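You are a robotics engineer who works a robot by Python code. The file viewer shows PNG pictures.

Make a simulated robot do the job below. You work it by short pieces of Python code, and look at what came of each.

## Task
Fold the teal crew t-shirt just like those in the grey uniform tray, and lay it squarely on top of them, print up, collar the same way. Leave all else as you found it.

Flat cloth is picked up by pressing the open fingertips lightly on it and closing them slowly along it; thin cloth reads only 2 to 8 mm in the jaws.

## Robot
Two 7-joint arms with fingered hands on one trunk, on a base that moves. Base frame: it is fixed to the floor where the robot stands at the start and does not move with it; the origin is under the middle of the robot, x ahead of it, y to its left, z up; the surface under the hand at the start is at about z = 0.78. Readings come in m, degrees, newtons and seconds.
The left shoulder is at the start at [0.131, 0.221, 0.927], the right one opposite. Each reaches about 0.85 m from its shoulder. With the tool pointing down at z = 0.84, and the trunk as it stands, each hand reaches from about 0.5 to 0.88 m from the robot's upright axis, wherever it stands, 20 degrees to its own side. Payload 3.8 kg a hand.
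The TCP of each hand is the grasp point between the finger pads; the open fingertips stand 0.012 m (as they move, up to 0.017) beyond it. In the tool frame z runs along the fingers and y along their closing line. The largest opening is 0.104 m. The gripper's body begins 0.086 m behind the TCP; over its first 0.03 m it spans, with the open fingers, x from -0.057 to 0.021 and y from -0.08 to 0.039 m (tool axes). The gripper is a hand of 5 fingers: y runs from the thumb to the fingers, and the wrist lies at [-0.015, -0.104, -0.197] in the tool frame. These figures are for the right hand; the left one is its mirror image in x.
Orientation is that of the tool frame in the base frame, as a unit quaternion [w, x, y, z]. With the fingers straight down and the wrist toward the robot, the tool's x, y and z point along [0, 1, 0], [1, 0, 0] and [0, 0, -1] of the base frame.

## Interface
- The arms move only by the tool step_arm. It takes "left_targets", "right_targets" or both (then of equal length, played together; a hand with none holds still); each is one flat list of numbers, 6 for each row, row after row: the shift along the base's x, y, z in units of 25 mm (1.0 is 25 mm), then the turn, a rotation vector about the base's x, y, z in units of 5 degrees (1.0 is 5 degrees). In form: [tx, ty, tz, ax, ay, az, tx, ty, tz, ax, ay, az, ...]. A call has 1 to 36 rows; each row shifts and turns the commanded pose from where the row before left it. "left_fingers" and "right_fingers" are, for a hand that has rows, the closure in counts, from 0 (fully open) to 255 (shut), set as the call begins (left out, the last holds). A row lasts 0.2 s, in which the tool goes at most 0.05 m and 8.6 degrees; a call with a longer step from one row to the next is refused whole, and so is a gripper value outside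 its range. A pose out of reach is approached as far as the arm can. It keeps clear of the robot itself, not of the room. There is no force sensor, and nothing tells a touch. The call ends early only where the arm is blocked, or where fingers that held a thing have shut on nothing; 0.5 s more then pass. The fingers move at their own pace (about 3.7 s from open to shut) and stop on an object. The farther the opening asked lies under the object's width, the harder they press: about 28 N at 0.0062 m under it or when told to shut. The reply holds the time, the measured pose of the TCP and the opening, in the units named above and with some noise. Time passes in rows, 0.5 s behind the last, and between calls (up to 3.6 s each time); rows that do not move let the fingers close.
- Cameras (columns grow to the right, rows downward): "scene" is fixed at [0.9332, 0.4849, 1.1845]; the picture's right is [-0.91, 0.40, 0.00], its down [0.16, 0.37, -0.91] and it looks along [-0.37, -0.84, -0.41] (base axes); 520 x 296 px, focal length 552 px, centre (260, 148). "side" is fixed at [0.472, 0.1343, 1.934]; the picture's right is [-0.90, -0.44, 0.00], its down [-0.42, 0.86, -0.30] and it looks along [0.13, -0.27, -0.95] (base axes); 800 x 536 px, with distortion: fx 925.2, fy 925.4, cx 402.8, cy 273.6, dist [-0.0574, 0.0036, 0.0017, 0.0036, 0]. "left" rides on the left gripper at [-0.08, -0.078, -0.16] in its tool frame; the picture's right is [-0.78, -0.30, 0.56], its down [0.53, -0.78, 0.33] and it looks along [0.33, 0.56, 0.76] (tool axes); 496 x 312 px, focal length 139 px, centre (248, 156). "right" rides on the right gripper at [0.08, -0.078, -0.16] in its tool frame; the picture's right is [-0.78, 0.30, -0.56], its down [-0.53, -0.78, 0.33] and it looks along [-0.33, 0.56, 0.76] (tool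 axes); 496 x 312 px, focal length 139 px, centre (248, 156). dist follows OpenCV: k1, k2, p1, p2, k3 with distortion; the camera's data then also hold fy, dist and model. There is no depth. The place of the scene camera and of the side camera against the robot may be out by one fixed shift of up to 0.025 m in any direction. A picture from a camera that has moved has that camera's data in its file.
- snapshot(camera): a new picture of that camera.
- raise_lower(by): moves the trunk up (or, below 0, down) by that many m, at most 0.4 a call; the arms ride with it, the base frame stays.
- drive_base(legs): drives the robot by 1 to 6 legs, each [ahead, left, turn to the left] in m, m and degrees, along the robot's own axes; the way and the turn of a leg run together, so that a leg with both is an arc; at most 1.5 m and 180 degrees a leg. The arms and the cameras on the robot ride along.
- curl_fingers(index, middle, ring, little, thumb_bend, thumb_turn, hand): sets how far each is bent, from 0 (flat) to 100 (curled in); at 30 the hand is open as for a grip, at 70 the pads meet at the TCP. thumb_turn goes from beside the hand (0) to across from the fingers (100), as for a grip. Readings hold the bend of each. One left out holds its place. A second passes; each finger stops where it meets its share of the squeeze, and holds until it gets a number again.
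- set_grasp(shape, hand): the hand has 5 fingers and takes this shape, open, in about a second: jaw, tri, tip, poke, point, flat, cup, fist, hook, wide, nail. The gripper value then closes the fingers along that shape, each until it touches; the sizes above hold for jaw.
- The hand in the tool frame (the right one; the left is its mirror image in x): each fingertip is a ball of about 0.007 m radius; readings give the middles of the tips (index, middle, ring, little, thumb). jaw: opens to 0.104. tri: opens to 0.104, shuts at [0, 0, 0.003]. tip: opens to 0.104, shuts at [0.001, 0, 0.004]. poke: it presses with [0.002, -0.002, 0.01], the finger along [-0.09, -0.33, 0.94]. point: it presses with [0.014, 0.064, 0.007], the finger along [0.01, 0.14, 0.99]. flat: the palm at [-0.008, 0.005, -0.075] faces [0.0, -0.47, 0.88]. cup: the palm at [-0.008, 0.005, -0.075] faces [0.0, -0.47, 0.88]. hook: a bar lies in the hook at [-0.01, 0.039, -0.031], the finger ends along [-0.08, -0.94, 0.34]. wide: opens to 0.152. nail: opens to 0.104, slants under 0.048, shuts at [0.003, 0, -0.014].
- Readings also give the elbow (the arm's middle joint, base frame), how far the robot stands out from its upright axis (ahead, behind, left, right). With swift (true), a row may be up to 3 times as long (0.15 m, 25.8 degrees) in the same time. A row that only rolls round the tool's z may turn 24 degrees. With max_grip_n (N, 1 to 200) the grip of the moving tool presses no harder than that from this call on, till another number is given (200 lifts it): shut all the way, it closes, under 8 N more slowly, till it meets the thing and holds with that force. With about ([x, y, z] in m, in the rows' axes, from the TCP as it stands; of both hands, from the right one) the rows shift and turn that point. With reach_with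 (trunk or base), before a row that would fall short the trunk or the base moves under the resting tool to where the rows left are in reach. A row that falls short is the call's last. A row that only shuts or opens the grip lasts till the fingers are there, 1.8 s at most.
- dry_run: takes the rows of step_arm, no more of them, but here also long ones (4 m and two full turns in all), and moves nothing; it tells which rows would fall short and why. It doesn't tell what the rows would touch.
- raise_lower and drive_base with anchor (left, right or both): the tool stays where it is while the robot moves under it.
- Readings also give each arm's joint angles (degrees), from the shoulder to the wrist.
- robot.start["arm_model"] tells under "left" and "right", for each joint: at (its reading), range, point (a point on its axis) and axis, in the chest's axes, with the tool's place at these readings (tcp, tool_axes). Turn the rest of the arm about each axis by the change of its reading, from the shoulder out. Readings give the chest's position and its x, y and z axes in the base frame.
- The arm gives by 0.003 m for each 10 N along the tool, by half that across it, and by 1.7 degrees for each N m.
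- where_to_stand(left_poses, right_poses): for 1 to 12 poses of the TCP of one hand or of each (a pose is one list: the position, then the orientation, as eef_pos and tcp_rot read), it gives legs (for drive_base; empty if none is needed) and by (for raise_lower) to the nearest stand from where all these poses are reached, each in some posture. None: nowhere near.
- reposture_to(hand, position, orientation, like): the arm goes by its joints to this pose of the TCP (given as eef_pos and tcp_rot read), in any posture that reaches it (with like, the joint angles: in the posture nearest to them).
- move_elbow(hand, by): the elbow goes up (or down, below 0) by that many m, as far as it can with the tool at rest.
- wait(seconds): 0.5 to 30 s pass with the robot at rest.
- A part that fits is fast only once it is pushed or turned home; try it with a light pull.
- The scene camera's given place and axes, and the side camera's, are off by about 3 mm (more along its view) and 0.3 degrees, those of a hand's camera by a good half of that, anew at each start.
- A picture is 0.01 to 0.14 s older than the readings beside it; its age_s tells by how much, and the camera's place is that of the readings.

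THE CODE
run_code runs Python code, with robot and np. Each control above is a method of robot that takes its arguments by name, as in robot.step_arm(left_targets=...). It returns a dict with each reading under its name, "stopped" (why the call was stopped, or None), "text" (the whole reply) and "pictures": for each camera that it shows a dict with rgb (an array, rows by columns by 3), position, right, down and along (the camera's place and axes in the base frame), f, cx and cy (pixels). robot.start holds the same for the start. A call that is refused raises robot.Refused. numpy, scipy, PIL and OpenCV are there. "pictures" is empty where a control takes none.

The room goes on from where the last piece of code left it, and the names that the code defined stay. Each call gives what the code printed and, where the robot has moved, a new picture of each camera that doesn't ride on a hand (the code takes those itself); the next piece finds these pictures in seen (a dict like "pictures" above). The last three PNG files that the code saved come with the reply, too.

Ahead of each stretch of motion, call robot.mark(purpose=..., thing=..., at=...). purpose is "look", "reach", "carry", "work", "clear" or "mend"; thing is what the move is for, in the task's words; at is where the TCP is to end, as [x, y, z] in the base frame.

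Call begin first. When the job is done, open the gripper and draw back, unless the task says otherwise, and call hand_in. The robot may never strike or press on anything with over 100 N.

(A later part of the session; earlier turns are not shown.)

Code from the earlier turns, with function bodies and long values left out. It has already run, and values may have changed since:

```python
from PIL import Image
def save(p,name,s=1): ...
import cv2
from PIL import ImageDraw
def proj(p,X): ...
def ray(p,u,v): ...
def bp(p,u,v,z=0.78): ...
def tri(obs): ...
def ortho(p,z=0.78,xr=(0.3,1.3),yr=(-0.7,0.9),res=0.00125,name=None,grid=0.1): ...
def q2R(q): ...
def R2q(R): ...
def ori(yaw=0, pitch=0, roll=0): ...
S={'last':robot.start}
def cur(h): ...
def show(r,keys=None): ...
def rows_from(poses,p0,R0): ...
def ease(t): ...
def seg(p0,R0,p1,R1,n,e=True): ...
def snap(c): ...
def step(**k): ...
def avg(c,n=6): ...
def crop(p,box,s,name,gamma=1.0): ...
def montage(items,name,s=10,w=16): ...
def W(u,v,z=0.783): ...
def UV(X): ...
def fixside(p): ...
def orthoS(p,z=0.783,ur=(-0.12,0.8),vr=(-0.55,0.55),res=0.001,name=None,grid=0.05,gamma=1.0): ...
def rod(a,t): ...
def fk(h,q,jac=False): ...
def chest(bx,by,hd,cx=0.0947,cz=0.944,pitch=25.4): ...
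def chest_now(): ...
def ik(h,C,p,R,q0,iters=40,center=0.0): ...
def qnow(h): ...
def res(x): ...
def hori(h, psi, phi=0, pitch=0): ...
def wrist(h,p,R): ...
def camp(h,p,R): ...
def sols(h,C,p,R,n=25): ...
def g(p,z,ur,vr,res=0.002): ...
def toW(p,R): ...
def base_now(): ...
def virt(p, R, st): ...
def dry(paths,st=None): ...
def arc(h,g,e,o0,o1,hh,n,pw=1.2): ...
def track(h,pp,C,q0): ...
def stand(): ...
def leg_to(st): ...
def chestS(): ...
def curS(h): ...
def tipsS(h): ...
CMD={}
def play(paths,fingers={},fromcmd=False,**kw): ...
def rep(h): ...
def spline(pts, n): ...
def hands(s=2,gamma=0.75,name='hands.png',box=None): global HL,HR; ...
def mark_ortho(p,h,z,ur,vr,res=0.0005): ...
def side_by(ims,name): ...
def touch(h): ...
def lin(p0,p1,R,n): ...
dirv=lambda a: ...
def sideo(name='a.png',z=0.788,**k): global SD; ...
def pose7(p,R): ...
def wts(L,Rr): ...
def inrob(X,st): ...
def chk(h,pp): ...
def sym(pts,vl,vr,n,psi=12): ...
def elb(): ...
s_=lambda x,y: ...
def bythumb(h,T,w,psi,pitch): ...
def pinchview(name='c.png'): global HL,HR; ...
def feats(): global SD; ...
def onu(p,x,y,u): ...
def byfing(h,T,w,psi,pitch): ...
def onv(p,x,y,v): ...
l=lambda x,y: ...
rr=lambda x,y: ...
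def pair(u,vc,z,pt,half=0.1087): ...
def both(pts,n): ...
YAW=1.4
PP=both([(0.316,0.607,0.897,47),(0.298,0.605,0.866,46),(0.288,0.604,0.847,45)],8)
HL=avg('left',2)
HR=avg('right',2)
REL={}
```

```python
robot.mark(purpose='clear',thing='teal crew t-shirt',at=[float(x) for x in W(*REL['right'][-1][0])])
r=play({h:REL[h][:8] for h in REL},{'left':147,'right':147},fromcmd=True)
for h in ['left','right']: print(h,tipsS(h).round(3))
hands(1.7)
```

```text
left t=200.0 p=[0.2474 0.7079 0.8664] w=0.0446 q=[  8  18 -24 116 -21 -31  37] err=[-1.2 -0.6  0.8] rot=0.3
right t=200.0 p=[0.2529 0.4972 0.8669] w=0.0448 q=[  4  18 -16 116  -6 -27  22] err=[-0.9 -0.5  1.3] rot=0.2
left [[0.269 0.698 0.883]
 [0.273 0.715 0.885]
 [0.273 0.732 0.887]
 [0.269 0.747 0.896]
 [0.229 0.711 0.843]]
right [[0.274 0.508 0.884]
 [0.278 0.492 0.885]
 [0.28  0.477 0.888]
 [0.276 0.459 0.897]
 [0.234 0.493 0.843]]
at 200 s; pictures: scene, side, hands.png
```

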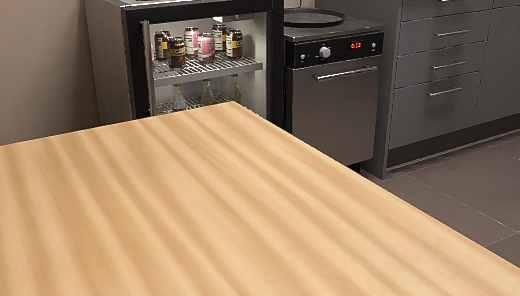

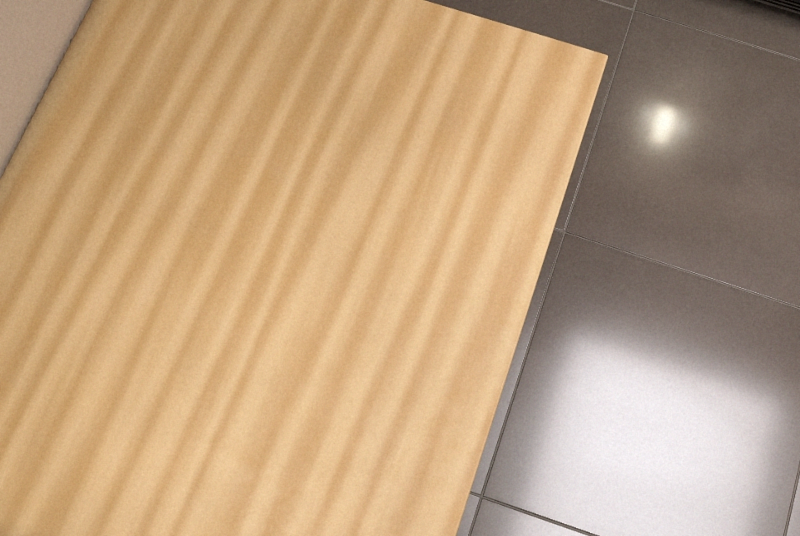

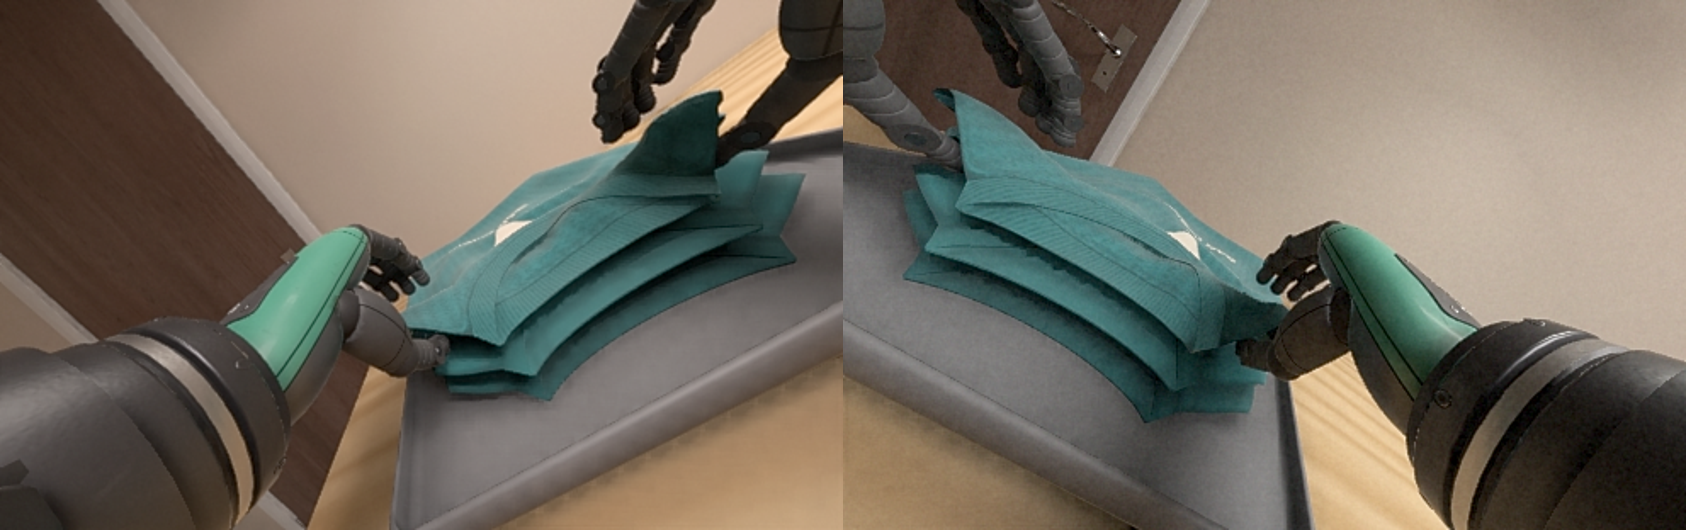

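```python
OUT={}
for i,h in enumerate(('left','right')):
    K=[REL[h][-1],pair(0.172,0.602,0.905,40,half=0.112)[i],pair(0.19,0.603,0.97,24,half=0.135)[i],pair(0.24,0.604,1.01,8,half=0.16)[i]]
    OUT[h]=REL[h][8:]+spline(K,10)
    print(h,chk(h,OUT[h]))
    print(np.array([p for p,R in OUT[h]]).round(3))
_=dry(OUT)
```

```text
left (np.float64(23.0), np.float64(5.0), 15)
[[0.235 0.708 0.866]
 [0.221 0.708 0.866]
 [0.208 0.708 0.866]
 [0.197 0.707 0.867]
 [0.189 0.707 0.869]
 [0.181 0.709 0.88 ]
 [0.173 0.712 0.896]
 [0.167 0.717 0.915]
 [0.169 0.723 0.936]
 [0.177 0.731 0.956]
 [0.189 0.74  0.973]
 [0.203 0.747 0.986]
 [0.216 0.754 0.997]
 [0.228 0.76  1.005]
 [0.236 0.764 1.01 ]]
right (np.float64(23.0), np.float64(5.0), 15)
[[0.24  0.497 0.866]
 [0.226 0.497 0.866]
 [0.213 0.497 0.866]
 [0.202 0.496 0.867]
 [0.194 0.496 0.869]
 [0.186 0.494 0.88 ]
 [0.178 0.492 0.896]
 [0.173 0.488 0.916]
 [0.175 0.481 0.936]
 [0.183 0.474 0.956]
 [0.196 0.467 0.973]
 [0.21  0.459 0.987]
 [0.224 0.453 0.997]
 [0.235 0.448 1.005]
 [0.244 0.444 1.01 ]]
every row is in reach
at 200 s; pictures: scene, side
```

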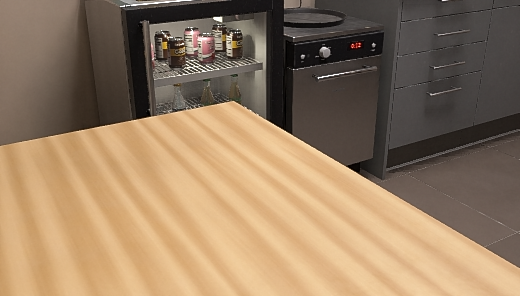

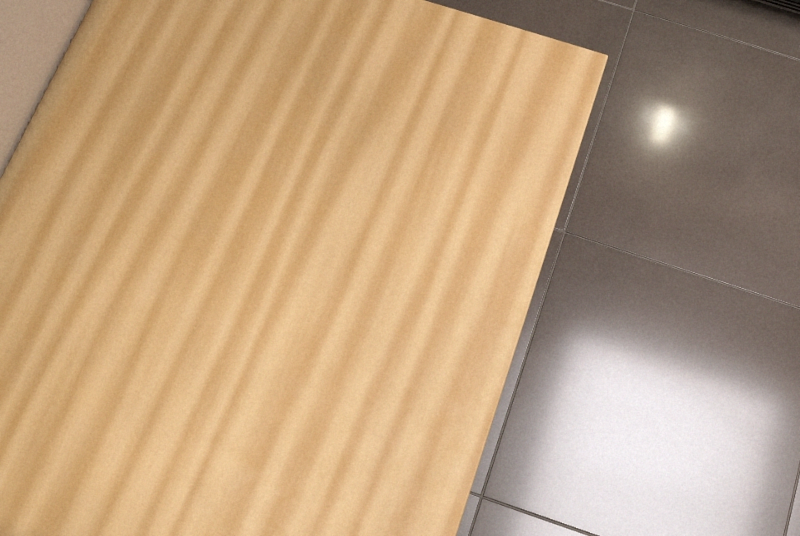

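```python
OUT={}
for i,(h,ps) in enumerate((('left',-12+YAW),('right',12+YAW))):
    p0,R0=CMD[h]; T0=p0+R0.apply([0,-(0.022+0.0075),0.003])
    a=np.radians(YAW); d=np.array([np.cos(a),np.sin(a),0])
    first=[bythumb(h,T0-d*b+np.array([0,0,z]),0.0446+0.0056*(k+1),ps,45) for k,(b,z) in enumerate(zip([0.008,0.021,0.035,0.049,0.061],[0.001,0.001,0.001,0.002,0.005]))]
    K=[first[-1],pair(0.185,0.602,0.92,39,half=0.113)[i],pair(0.2,0.603,0.975,24,half=0.135)[i],pair(0.24,0.604,1.01,8,half=0.16)[i]]
    OUT[h]=first+spline(K,9)
    print(h,chk(h,OUT[h])); print(np.array([p for p,R in OUT[h]]).round(3))
robot.mark(purpose='clear',thing='teal crew t-shirt',at=[float(x) for x in W(*OUT['right'][-1][0])])
r=play(OUT,{'left':0,'right':0},fromcmd=True)
hands(1.7)
a=orthoS(HL,0.835,(0.1,0.65),(0.38,0.82),0.0008); b=orthoS(HR,0.835,(0.1,0.65),(0.38,0.82),0.0008)
side_by([a,b],'o.png')
```

```text
left (np.float64(22.0), np.float64(5.4), 14)
[[0.243 0.708 0.869]
 [0.232 0.707 0.871]
 [0.22  0.707 0.873]
 [0.208 0.706 0.876]
 [0.198 0.705 0.881]
 [0.191 0.708 0.895]
 [0.184 0.713 0.913]
 [0.181 0.72  0.934]
 [0.185 0.728 0.955]
 [0.195 0.736 0.972]
 [0.207 0.745 0.986]
 [0.218 0.753 0.997]
 [0.229 0.759 1.005]
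 [0.236 0.764 1.01 ]]
right (np.float64(22.0), np.float64(5.4), 14)
[[0.248 0.498 0.869]
 [0.237 0.498 0.871]
 [0.225 0.498 0.873]
 [0.213 0.498 0.876]
 [0.203 0.499 0.881]
 [0.196 0.495 0.895]
 [0.189 0.491 0.914]
 [0.187 0.485 0.935]
 [0.191 0.477 0.955]
 [0.201 0.469 0.972]
 [0.214 0.462 0.986]
 [0.226 0.454 0.997]
 [0.236 0.448 1.005]
 [0.244 0.444 1.01 ]]
left t=203.3 p=[0.2349 0.7632 1.0111] w=0.0977 q=[  47   20  -18  116   25 -100   18] err=[-1.2 -0.8  1.1] rot=0.2
right t=203.3 p=[0.2438 0.4443 1.0104] w=0.0990 q=[ 46  24 -14 115  30 -98  15] err=[-0.1  0.2  0.4] rot=0.1
at 204 s; pictures: scene, side, hands.png, o.png
```

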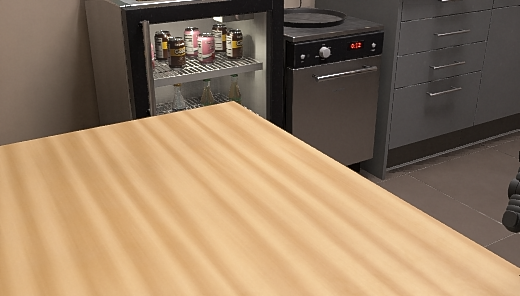

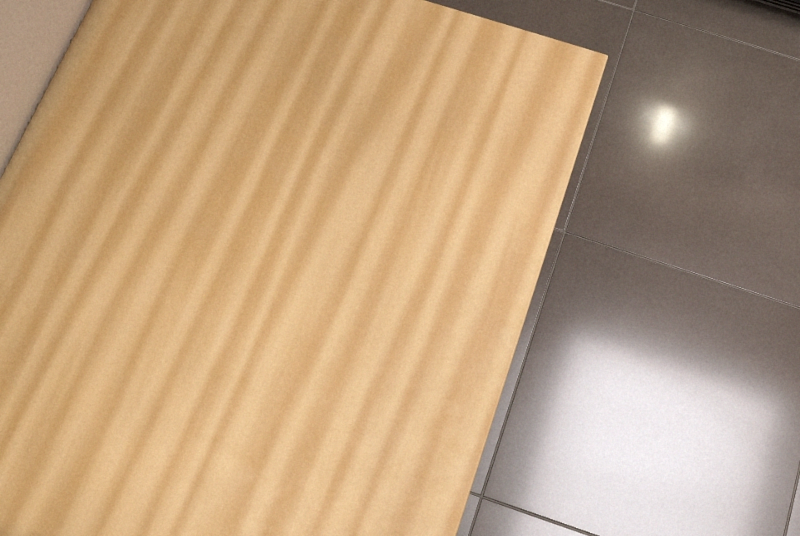

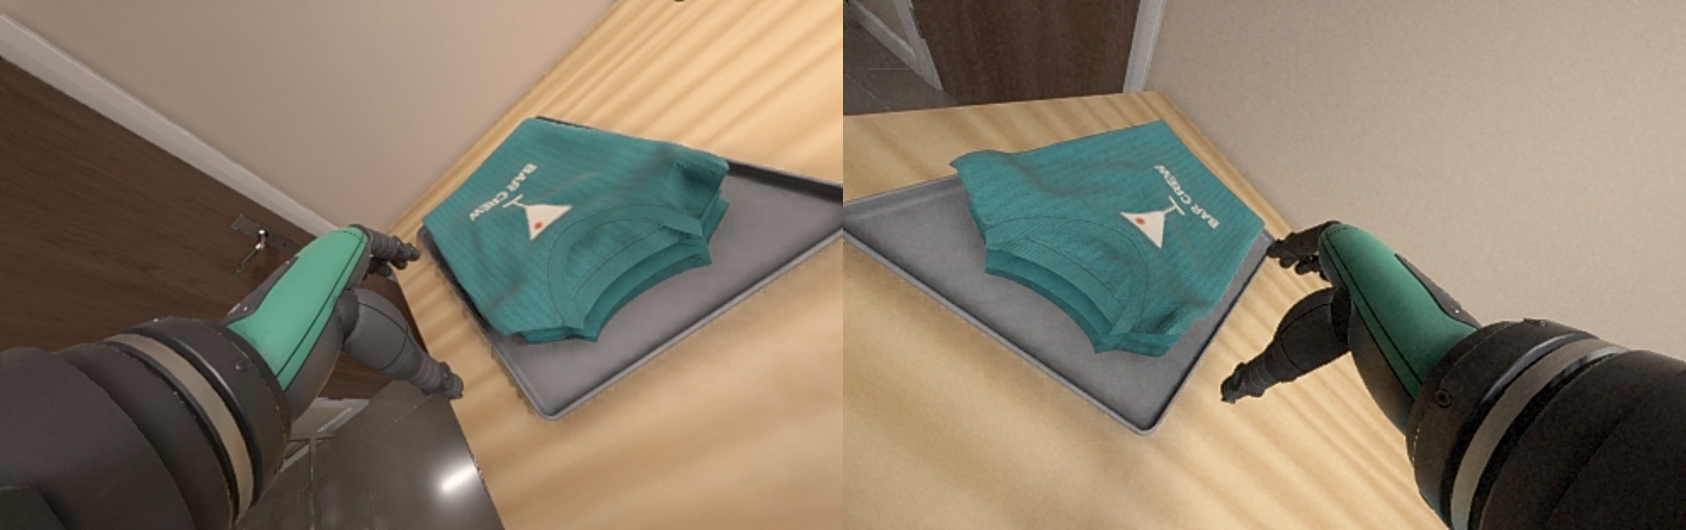

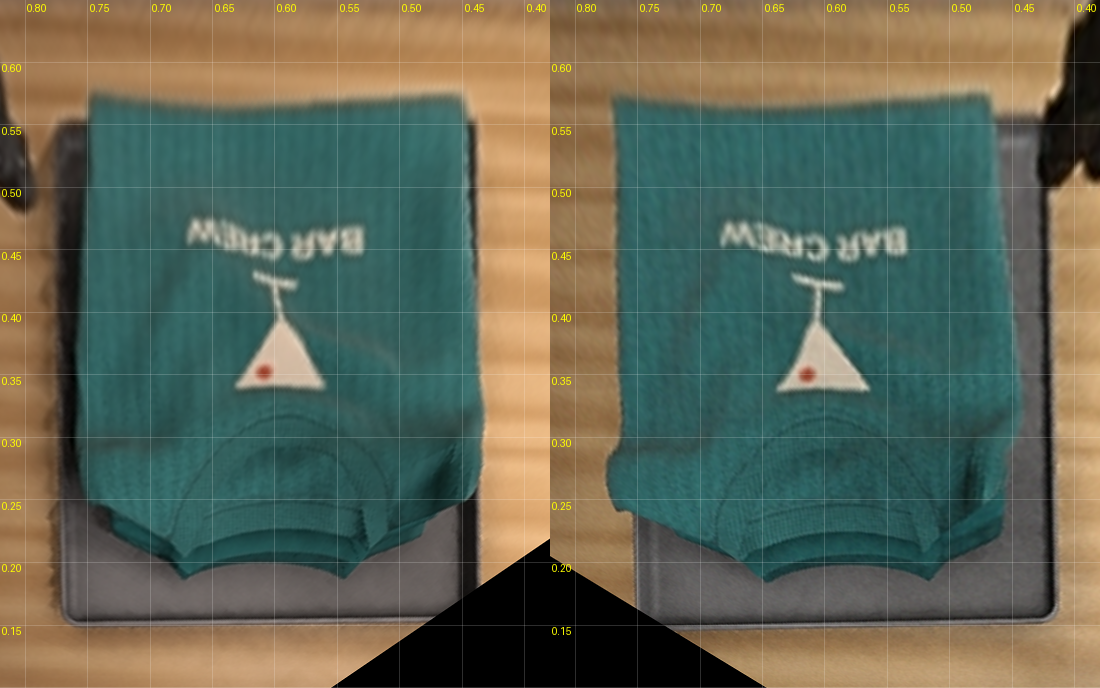

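```python
FL=avg('left',8); FR=avg('right',8)
crop(FL,(240,55,440,215),6,'fl.png',0.75); crop(FR,(56,55,256,215),6,'fr.png',0.75)
```

```text
at 209 s; pictures: fl.png, fr.png
```

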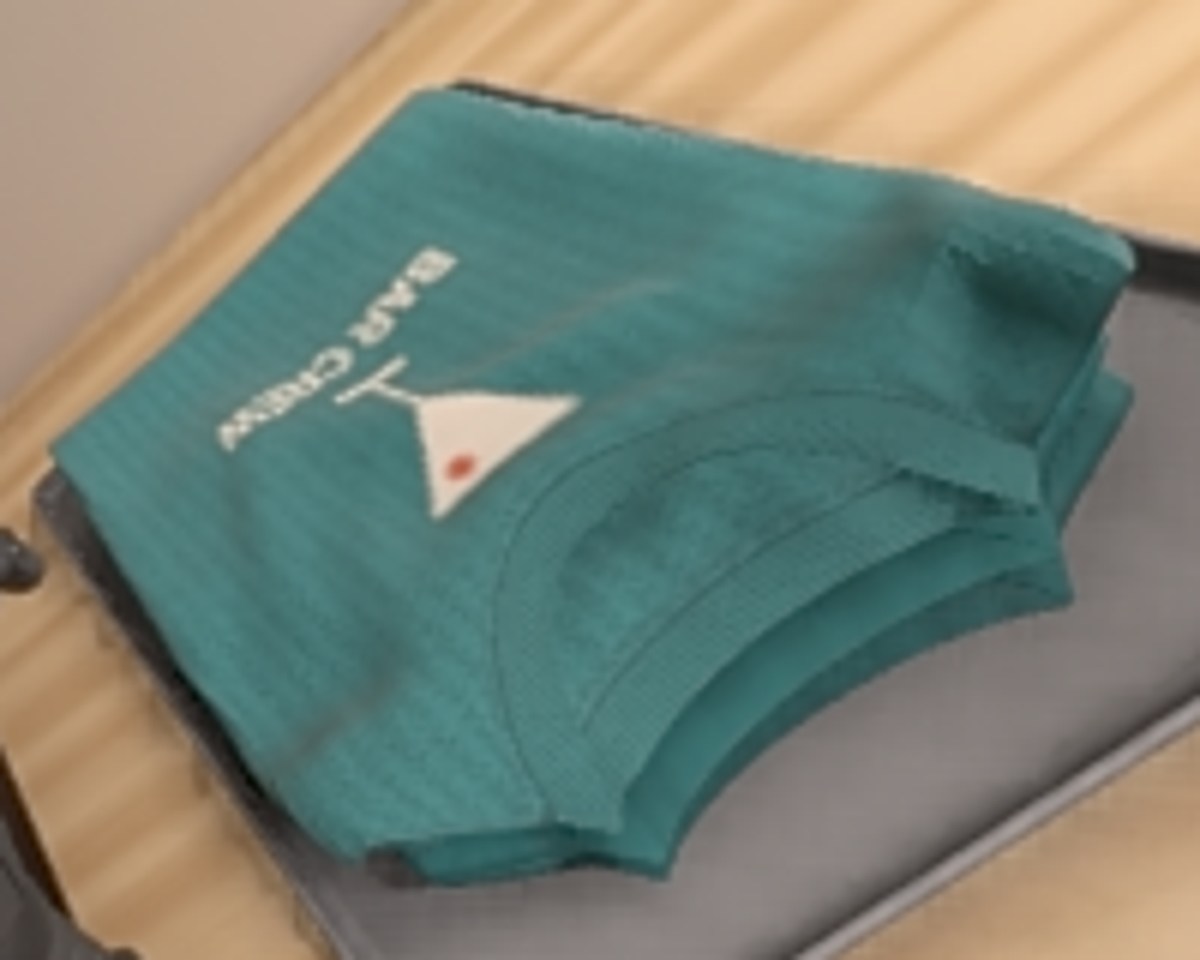

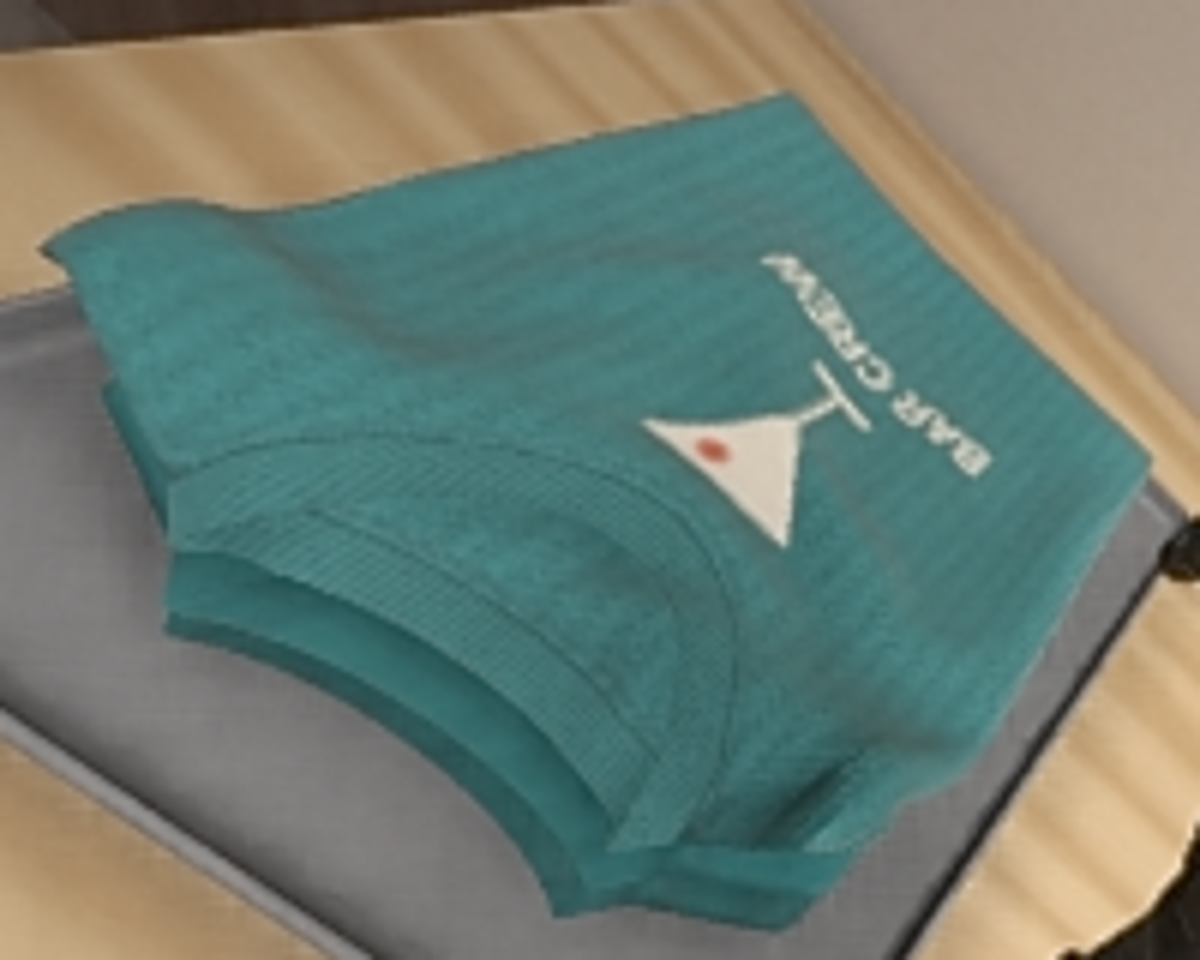

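```python
P={'farL':((50,447),(790,92)),'farR':((415,92),(1152,462)),'olive':((460,467),(712,450)),'colL':((618,832),(170,550)),'colR':((1038,512),(608,850)),
'shL':((350,860),(40,248)),'shR':((1135,262),(805,848)),'botcolL':((668,878),(165,630)),'botcolR':((1072,600),(555,917)),'glassL':((436,520),(642,420)),'glassR':((580,399),(785,547)),
'W':((228,450),(763,262)),'B':((457,258),(975,478)),'colseamL':((548,815),(170,483)),'colseamR':((1035,445),(678,843)),'botshR':((1132,390),(795,928)),'botshL':((425,885),(103,392))}
for k,(a,b) in P.items():
    X,e=tri([(FL,240+a[0]/6,55+a[1]/6),(FR,56+b[0]/6,55+b[1]/6)])
    print(k,np.round(UV(X),3),e)
```

```text
farL [0.526 0.742 0.868] [array([0.1, 0.1]), array([ 0. , -0.1])]
farR [0.541 0.471 0.857] [array([0.2, 0.2]), array([ 0.2, -0.2])]
olive [0.345 0.612 0.845] [array([0.3, 0.2]), array([ 0.3, -0.3])]
colL [0.204 0.672 0.827] [array([0.9, 0.8]), array([ 1.2, -0.8])]
colR [0.212 0.522 0.827] [array([0.6, 0.3]), array([ 0.3, -0.4])]
shL [0.234 0.744 0.864] [array([0.8, 0.9]), array([ 1.4, -0.7])]
shR [0.235 0.477 0.873] [array([0.5, 0.2]), array([ 0.3, -0.3])]
botcolL [0.194 0.669 0.79 ] [array([0.6, 0.6]), array([ 0.8, -0.5])]
botcolR [0.196 0.52  0.786] [array([0.9, 0.5]), array([ 0.6, -0.6])]
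glassL [0.331 0.635 0.847] [array([0.2, 0.2]), array([ 0.2, -0.2])]
glassR [0.335 0.563 0.842] [array([0.2, 0.2]), array([ 0.2, -0.2])]
W [0.437 0.672 0.853] [array([0.3, 0.3]), array([ 0.3, -0.3])]
B [0.44  0.533 0.843] [array([0.1, 0.1]), array([ 0.1, -0.1])]
colseamL [0.217 0.685 0.838] [array([1.3, 1.2]), array([ 1.8, -1.1])]
colseamR [0.225 0.507 0.833] [array([0.7, 0.4]), array([ 0.4, -0.5])]
botshR [0.238 0.452 0.788] [array([-0.7, -0.4]), array([-0.4,  0.5])]
botshL [0.23  0.734 0.812] [array([0.7, 0.7]), array([ 1.1, -0.6])]
at 209 s; pictures: none, as the robot has not moved
```

```python
from scipy.ndimage import gaussian_filter
def og(p,z,ur,vr,res):
    a=np.asarray(orthoS(p,z,ur,vr,res,grid=0,gamma=0.7),float); return a
ur=(0.17,0.6); vr=(0.42,0.79); res=0.0015
zs=np.arange(0.78,0.895,0.002); C=[]
for z in zs:
    A=og(FL,z,ur,vr,res); B=og(FR,z,ur,vr,res)
    a=A[...,1]+A[...,2]*0.5; b=B[...,1]+B[...,2]*0.5
    a=a-gaussian_filter(a,4); b=b-gaussian_filter(b,4)
    s=5
    C.append(gaussian_filter(a*b,s)/np.sqrt((gaussian_filter(a*a,s)+0.5)*(gaussian_filter(b*b,s)+0.5)))
C=np.array(C); Z=zs[C.argmax(0)]; Q=C.max(0)
import matplotlib
```

```text
Traceback (most recent call last):
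  File "code86", line 13, in <module>
    import matplotlib
ModuleNotFoundError: No module named 'matplotlib'
at 209 s; pictures: none, as the robot has not moved
```

```python
def showZ(Z,Q,name,lo=0.80,hi=0.89):
    g=np.clip((Z-lo)/(hi-lo),0,1); c=cv2.applyColorMap((g*255).astype(np.uint8),cv2.COLORMAP_JET)[...,::-1].copy()
    c[Q<0.35]=c[Q<0.35]//4
    im=Image.fromarray(c).resize((c.shape[1]*3,c.shape[0]*3),Image.NEAREST); d=ImageDraw.Draw(im)
    for u in np.arange(0.2,0.6,0.025):
        for v in np.arange(0.45,0.78,0.025):
            i=int((ur[1]-u)/res); j=int((vr[1]-v)/res)
            if Q[i,j]>0.3: d.text((j*3-8,i*3-5),'%d'%round(Z[i,j]*1000),fill=(0,0,0))
    for u in np.arange(0.2,0.6,0.05): d.text((0,(ur[1]-u)/res*3-5),'%.2f'%u,fill=(255,255,255))
    for v in np.arange(0.45,0.78,0.05): d.text(((vr[1]-v)/res*3-8,0),'%.2f'%v,fill=(255,255,255))
    im.save(name)
showZ(Z,Q,'z.png')
def enh(p,box,s,name):
    a=np.asarray(p['rgb'],float)[box[1]:box[3],box[0]:box[2]]
    g=a[...,1]*0.6+a[...,2]*0.4; lo,hi=np.percentile(g,1),np.percentile(g,80)
    g=np.clip((g-lo)/(hi-lo)*0.8,0,1)
    im=Image.fromarray((g*255).astype(np.uint8)).resize((g.shape[1]*s,g.shape[0]*s),Image.LANCZOS).convert('RGB'); im.save(name); return im
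a=enh(FL,(375,70,440,160),9,'tmp.png'); b=enh(FR,(140,150,230,215),9,'tmp.png'); side_by([a,b],'shR.png')
```

```text
at 209 s; pictures: z.png, tmp.png, shR.png
```

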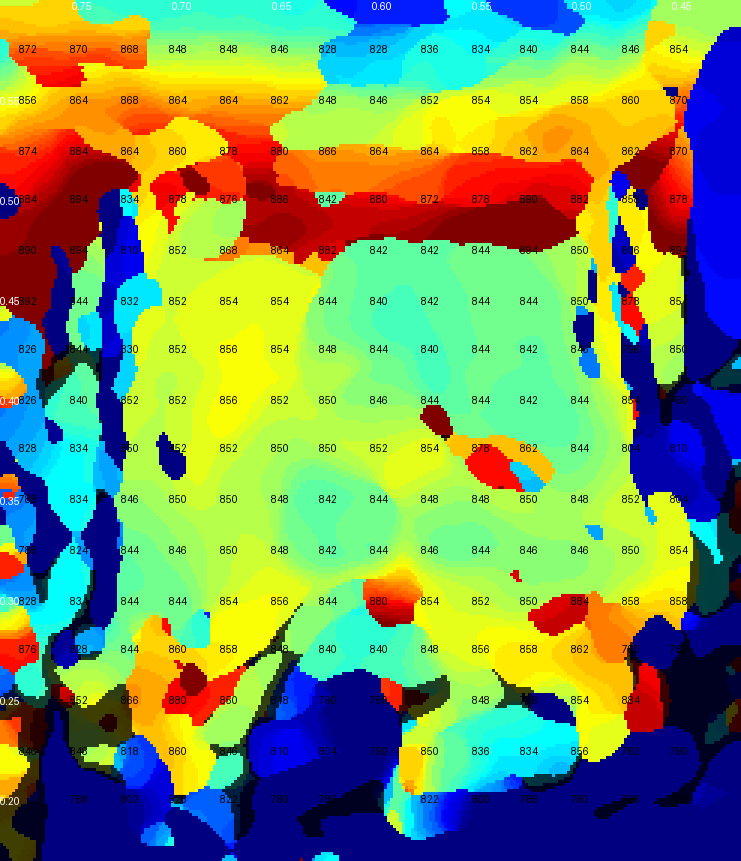

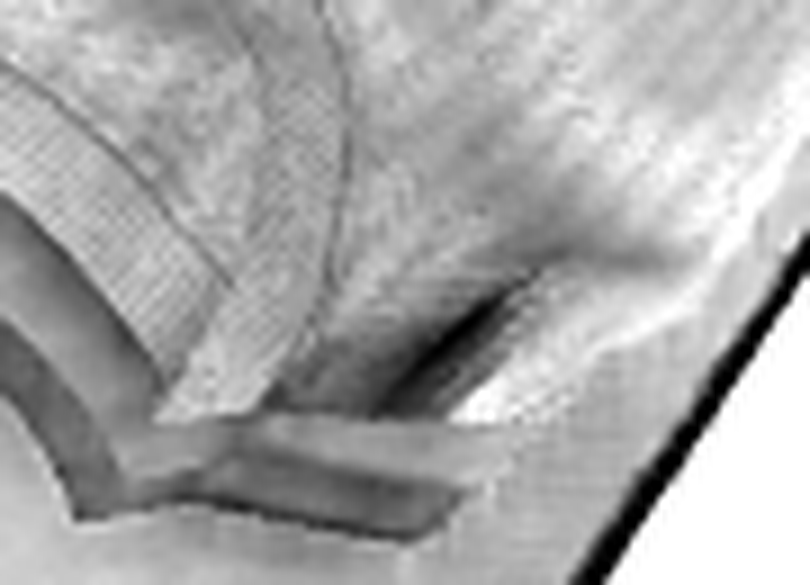

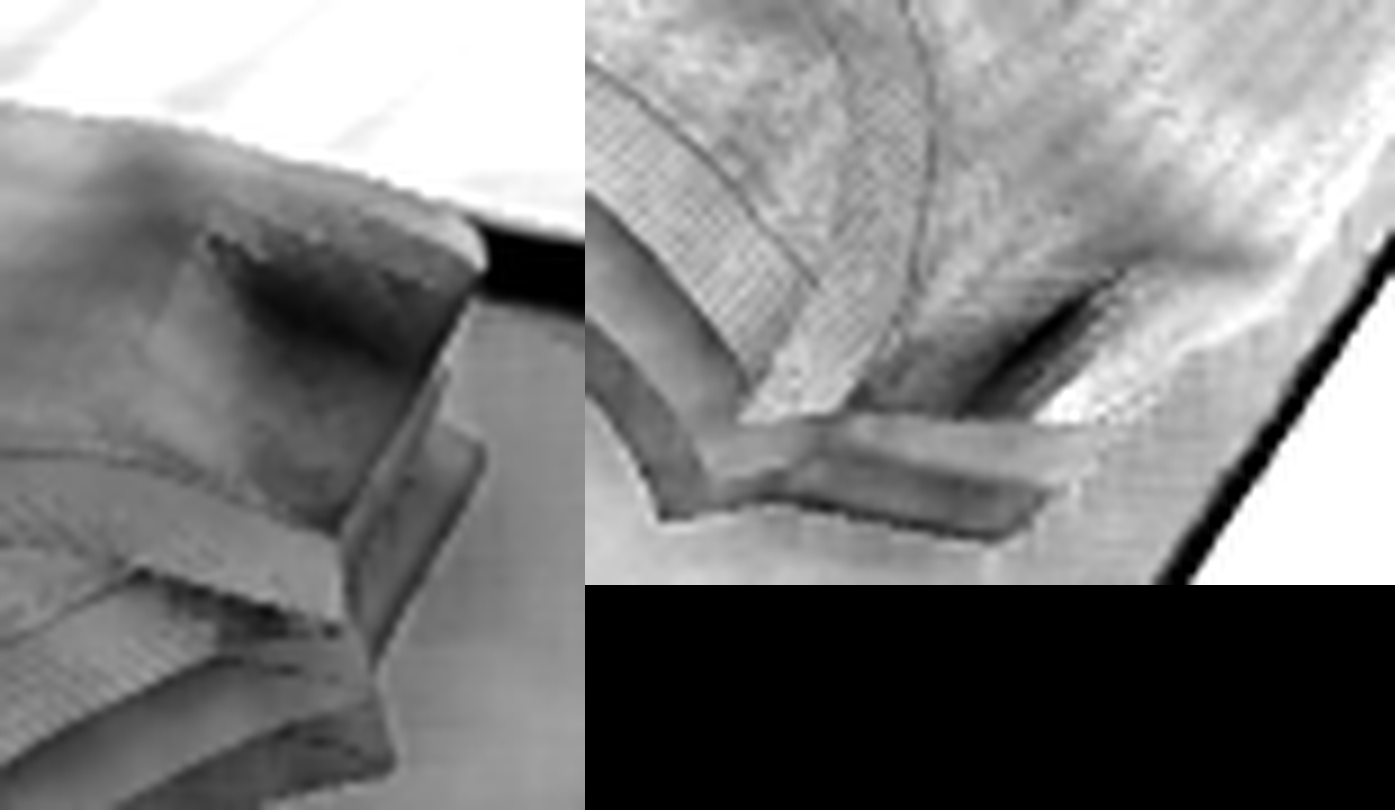

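```python
robot.mark(purpose='work',thing='teal crew t-shirt (pat the shoulder corners flat)',at=[float(x) for x in W(0.22,0.49,0.79)])
for h in ('left','right'):
    r=robot.set_grasp(shape='flat',hand=h); S['last']=r
print(r['text'])
TT={}
for h in ('left','right'):
    p,R=curS(h); TT[h]=R.inv().apply(tipsS(h)-p); print(h,p.round(4)); print(TT[h].round(4))
hands(1.7)
```

```text
time: 210.9
left_eef_pos: [0.5976, 0.6519, 1.0107]
left_tcp_rot: [0.05, 0.726, 0.684, 0.049]
left_gripper_width: 0.0
left_shape: flat
left_bend: [0.0, 0.0, 0.0, 2.0, 32.0, 0.0]
left_fingertips: [[-0.0121, 0.0959, -0.0249], [0.0109, 0.1072, -0.0203], [0.0322, 0.0965, -0.0244], [0.0546, 0.0727, -0.0324], [-0.041, 0.0574, -0.0467]]
left_joint angles: [47.4, 20.3, -18.4, 115.7, 25.2, -99.7, 18.5]
left_elbow: [0.2711, 0.7789, 0.949]
right_eef_pos: [0.6446, 0.3364, 1.0109]
right_tcp_rot: [0.04, 0.569, 0.819, 0.057]
right_gripper_width: 0.0
right_shape: flat
right_bend: [1.0, 3.0, 1.0, 7.0, 33.0, 13.0]
right_fingertips: [[0.0108, 0.0944, -0.0205], [-0.0101, 0.1017, -0.0153], [-0.032, 0.0953, -0.0212], [-0.0535, 0.0707, -0.0314], [0.0482, 0.0526, -0.0452]]
right_joint angles: [45.9, 24.4, -14.0, 115.4, 30.3, -97.9, 15.2]
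right_elbow: [0.353, 0.135, 0.951]
trunk travel left (down, up): [-0.224, 0.232]
robot x, y, heading: [0.0682, 0.4327, 8.0]
stands out: [0.67, 0.37, 0.38, 0.4]
chest position: [0.0814, 0.4354, 1.1514]
chest axes: [[0.9801, 0.1387, -0.1421], [-0.1402, 0.9901, 0.0], [0.1407, 0.0199, 0.9899]]
left [0.2353 0.7627 1.0107]
[[-0.0121  0.0959 -0.0249]
 [ 0.0109  0.1072 -0.0203]
 [ 0.0322  0.0965 -0.0244]
 [ 0.0546  0.0727 -0.0324]
 [-0.041   0.0574 -0.0467]]
right [0.2431 0.4439 1.0109]
[[ 0.0108  0.0944 -0.0205]
 [-0.0101  0.1017 -0.0153]
 [-0.032   0.0953 -0.0212]
 [-0.0535  0.0707 -0.0314]
 [ 0.0482  0.0526 -0.0452]]
at 211 s; pictures: scene, side, hands.png
```

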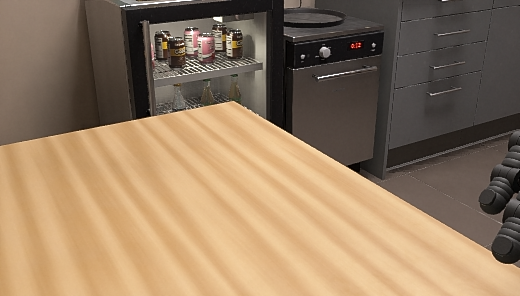

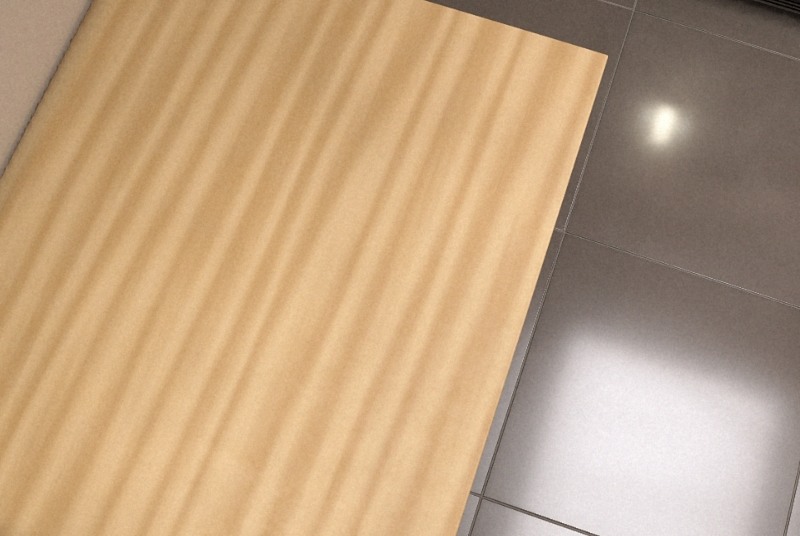

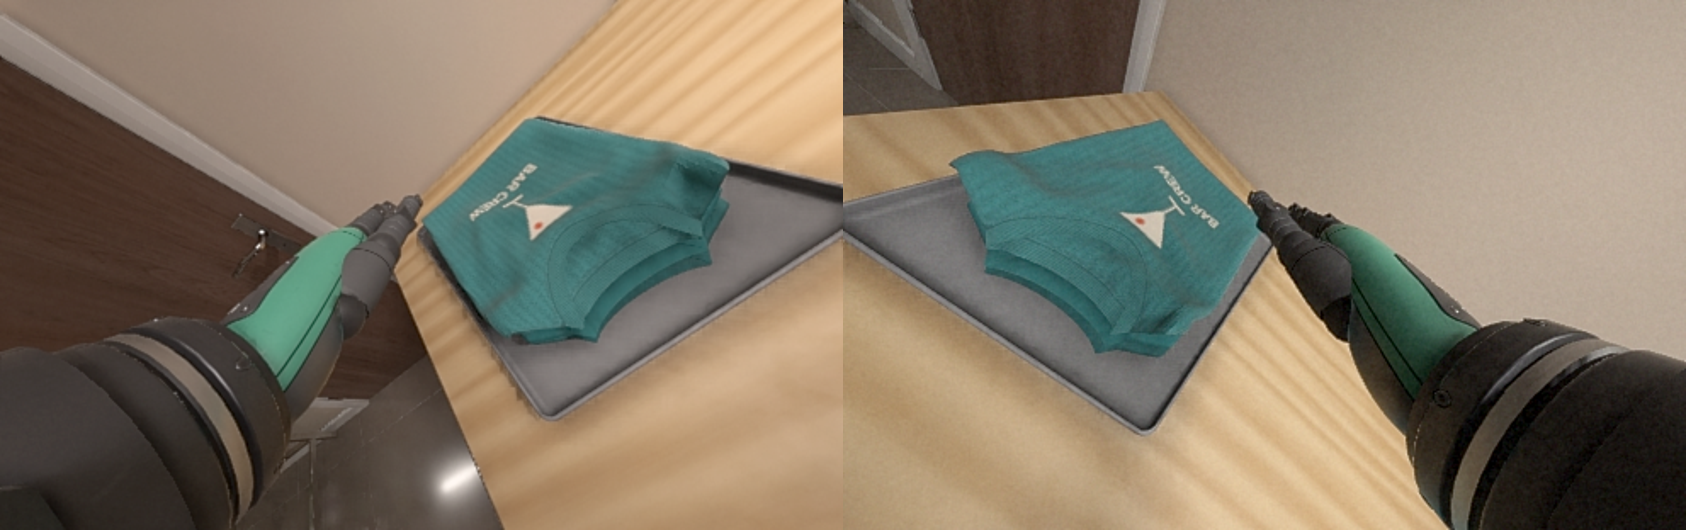

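```python
def bytip(h,T,pitch,psi=None):
    if psi is None: psi=(-12 if h=='left' else 12)+YAW
    R=hori(h,psi,0,pitch); m=np.array([0.0109 if h=='left' else -0.0109,0.1072,-0.0203])
    return np.array(T,float)+[0,0,0.007]-R.apply(m),R
PAT={}
for h,v,dv in (('left',0.722,-0.005),('right',0.485,0.013)):
    K=[CMD[h],bytip(h,(0.305,v+dv-np.sign(dv)*0.008,0.95),20),bytip(h,(0.297,v+dv,0.89),25)]
    PAT[h]=spline(K,8)+[bytip(h,(0.296,v+dv*f,z),25) for f,z in ((0.7,0.877),(0.35,0.866),(0.05,0.856),(0,0.848),(0,0.842),(0,0.840))]
    print(h,chk(h,PAT[h])); print(np.array([p for p,R in PAT[h]]).round(3))
    p,R=PAT[h][-1]; m=TT['left']*([1,1,1] if h=='left' else [-1,1,1]); print((p+R.apply(m)).round(3))
_=dry(PAT)
```

```text
left (np.float64(28.0), np.float64(2.9), 14)
[[0.232 0.759 0.996]
 [0.226 0.752 0.975]
 [0.22  0.744 0.951]
 [0.214 0.737 0.924]
 [0.21  0.731 0.897]
 [0.209 0.727 0.871]
 [0.208 0.724 0.849]
 [0.208 0.723 0.833]
 [0.207 0.724 0.82 ]
 [0.207 0.726 0.809]
 [0.207 0.727 0.799]
 [0.207 0.728 0.791]
 [0.207 0.728 0.785]
 [0.207 0.728 0.783]]
[[0.28  0.702 0.846]
 [0.296 0.722 0.847]
 [0.289 0.745 0.846]
 [0.268 0.772 0.843]
 [0.231 0.681 0.85 ]]
right (np.float64(29.0), np.float64(2.9), 14)
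[[0.238 0.449 0.996]
 [0.231 0.457 0.976]
 [0.223 0.465 0.952]
 [0.216 0.473 0.925]
 [0.211 0.48  0.898]
 [0.209 0.484 0.871]
 [0.208 0.486 0.849]
 [0.208 0.488 0.833]
 [0.207 0.484 0.82 ]
 [0.207 0.48  0.809]
 [0.207 0.476 0.799]
 [0.207 0.475 0.791]
 [0.207 0.475 0.785]
 [0.207 0.475 0.783]]
[[0.279 0.505 0.846]
 [0.296 0.485 0.847]
 [0.29  0.462 0.846]
 [0.271 0.434 0.843]
 [0.229 0.522 0.85 ]]
every row is in reach
at 211 s; pictures: scene, side
```

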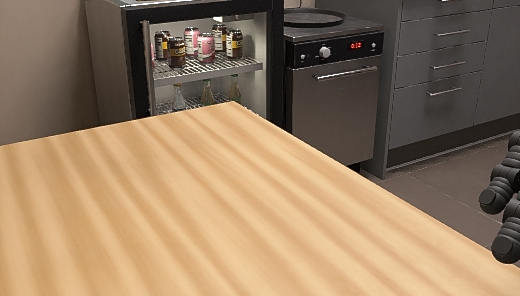

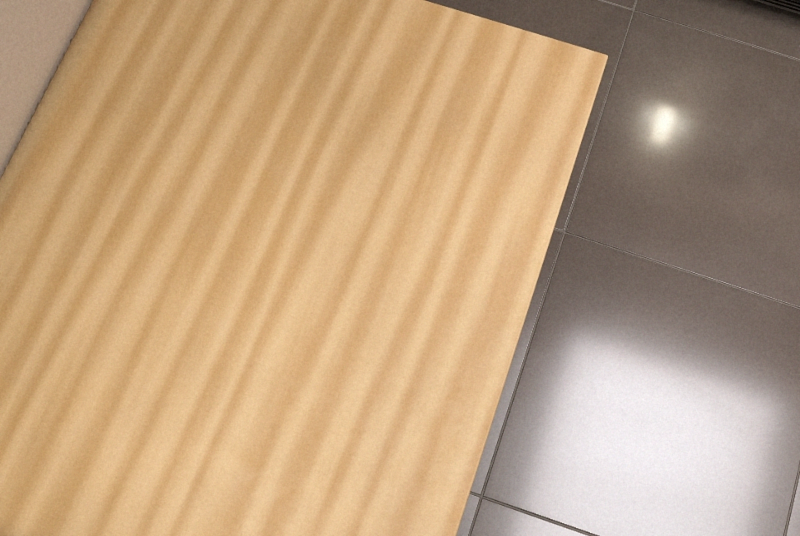

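```python
robot.mark(purpose='work',thing='teal crew t-shirt (pat the shoulder corners flat)',at=[float(x) for x in W(*PAT['right'][-1][0])])
r=play(PAT,{},fromcmd=True)
for h in ['left','right']: print(h,tipsS(h).round(3))
hands(1.7)
PL=HL;PR=HR
```

```text
left t=215.1 p=[0.2049 0.7267 0.7849] w=0.0960 q=[  7  24 -26 116  -6 -46  30] err=[-2.  -0.9  1.6] rot=0.2
right t=215.1 p=[0.2069 0.4752 0.7836] w=0.0000 q=[  3  25 -18 117   3 -42  22] err=[-0.5  0.1  0.3] rot=0.1
left [[0.278 0.701 0.848]
 [0.292 0.721 0.848]
 [0.286 0.744 0.848]
 [0.267 0.771 0.848]
 [0.228 0.682 0.852]]
right [[0.28  0.505 0.849]
 [0.295 0.485 0.848]
 [0.292 0.462 0.85 ]
 [0.271 0.435 0.846]
 [0.228 0.521 0.85 ]]
at 216 s; pictures: scene, side, hands.png
```

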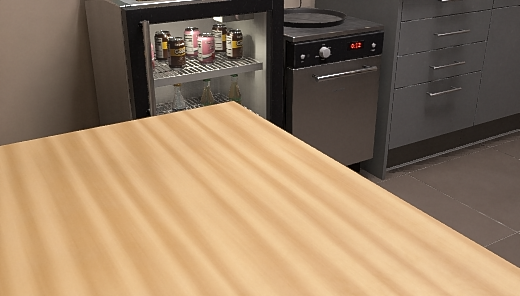

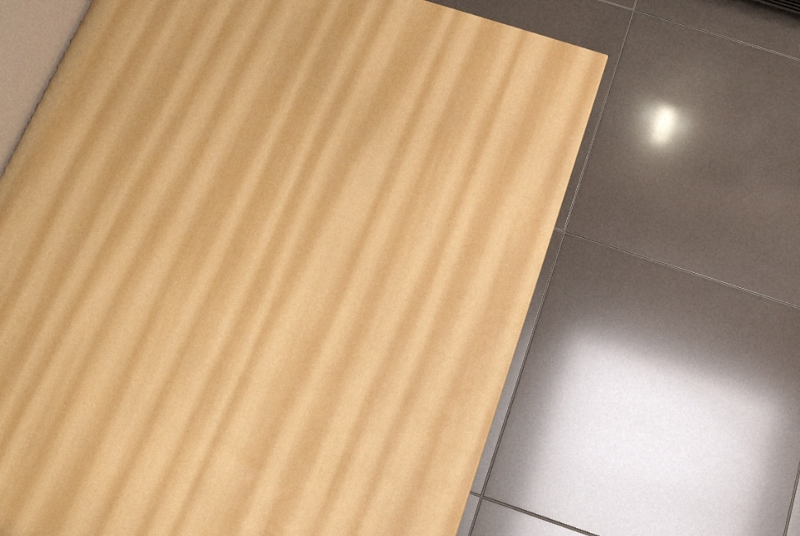

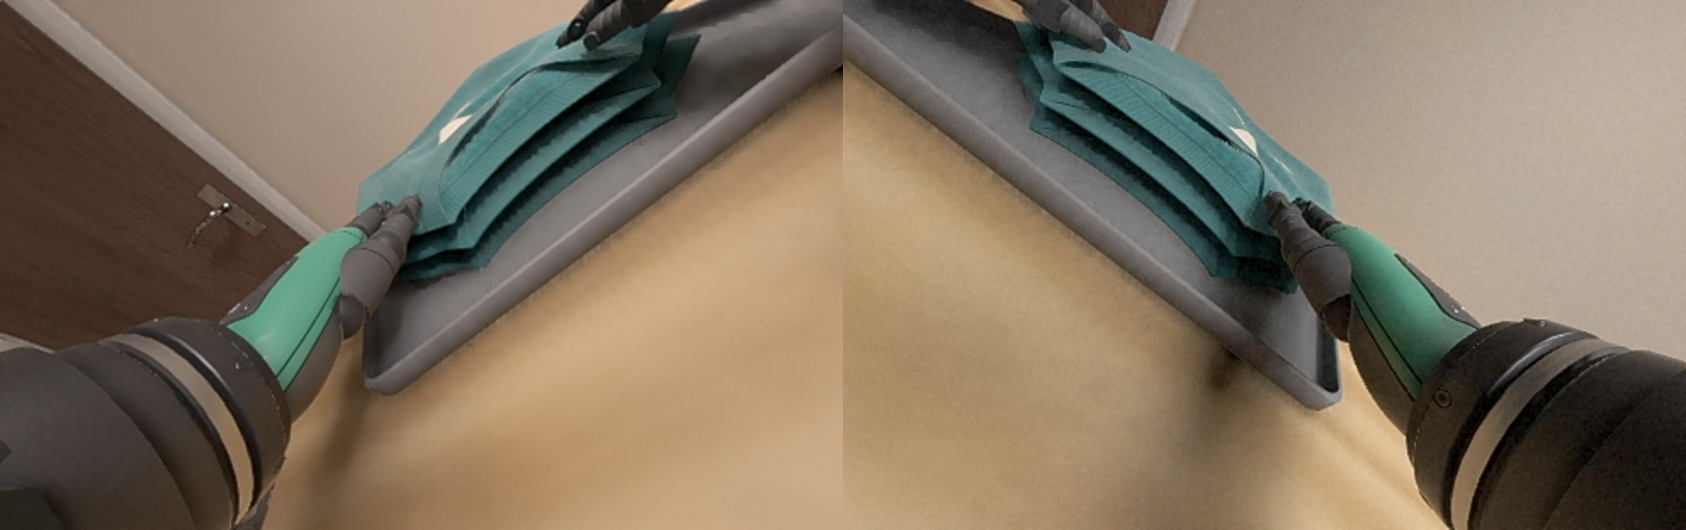

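```python
PL=avg('left',3); PR=avg('right',3)
crop(PL,(200,0,430,180),5,'pl.png',0.6)
UP={}
for i,(h,v) in enumerate((('left',0.722),('right',0.485))):
    K=[CMD[h],bytip(h,(0.296,v,0.885),25),bytip(h,(0.305,v+(0.012 if i==0 else -0.012),0.96),19),pair(0.24,0.604,1.0,8,half=0.16)[i]]
    UP[h]=spline(K,10); print(h,chk(h,UP[h]))
robot.mark(purpose='clear',thing='teal crew t-shirt',at=[float(x) for x in W(*UP['right'][-1][0])])
r=play(UP,{},fromcmd=True)
GL=avg('left',6); GR=avg('right',6)
crop(GL,(240,50,440,210),6,'fl.png',0.75); crop(GR,(56,50,256,210),6,'fr.png',0.75)
```

```text
left (np.float64(28.0), np.float64(3.1), 10)
right (np.float64(28.0), np.float64(3.1), 10)
left t=221.0 p=[0.2344 0.763  1.0012] w=0.0960 q=[ 46  21 -19 116  25 -98  19] err=[-1.7 -1.   1.2] rot=0.3
right t=221.0 p=[0.2438 0.4438 0.9997] w=0.0960 q=[ 45  26 -15 115  31 -96  16] err=[-0.1 -0.3 -0.3] rot=0.2
at 221 s; pictures: scene, side, pl.png, fl.png, fr.png
```

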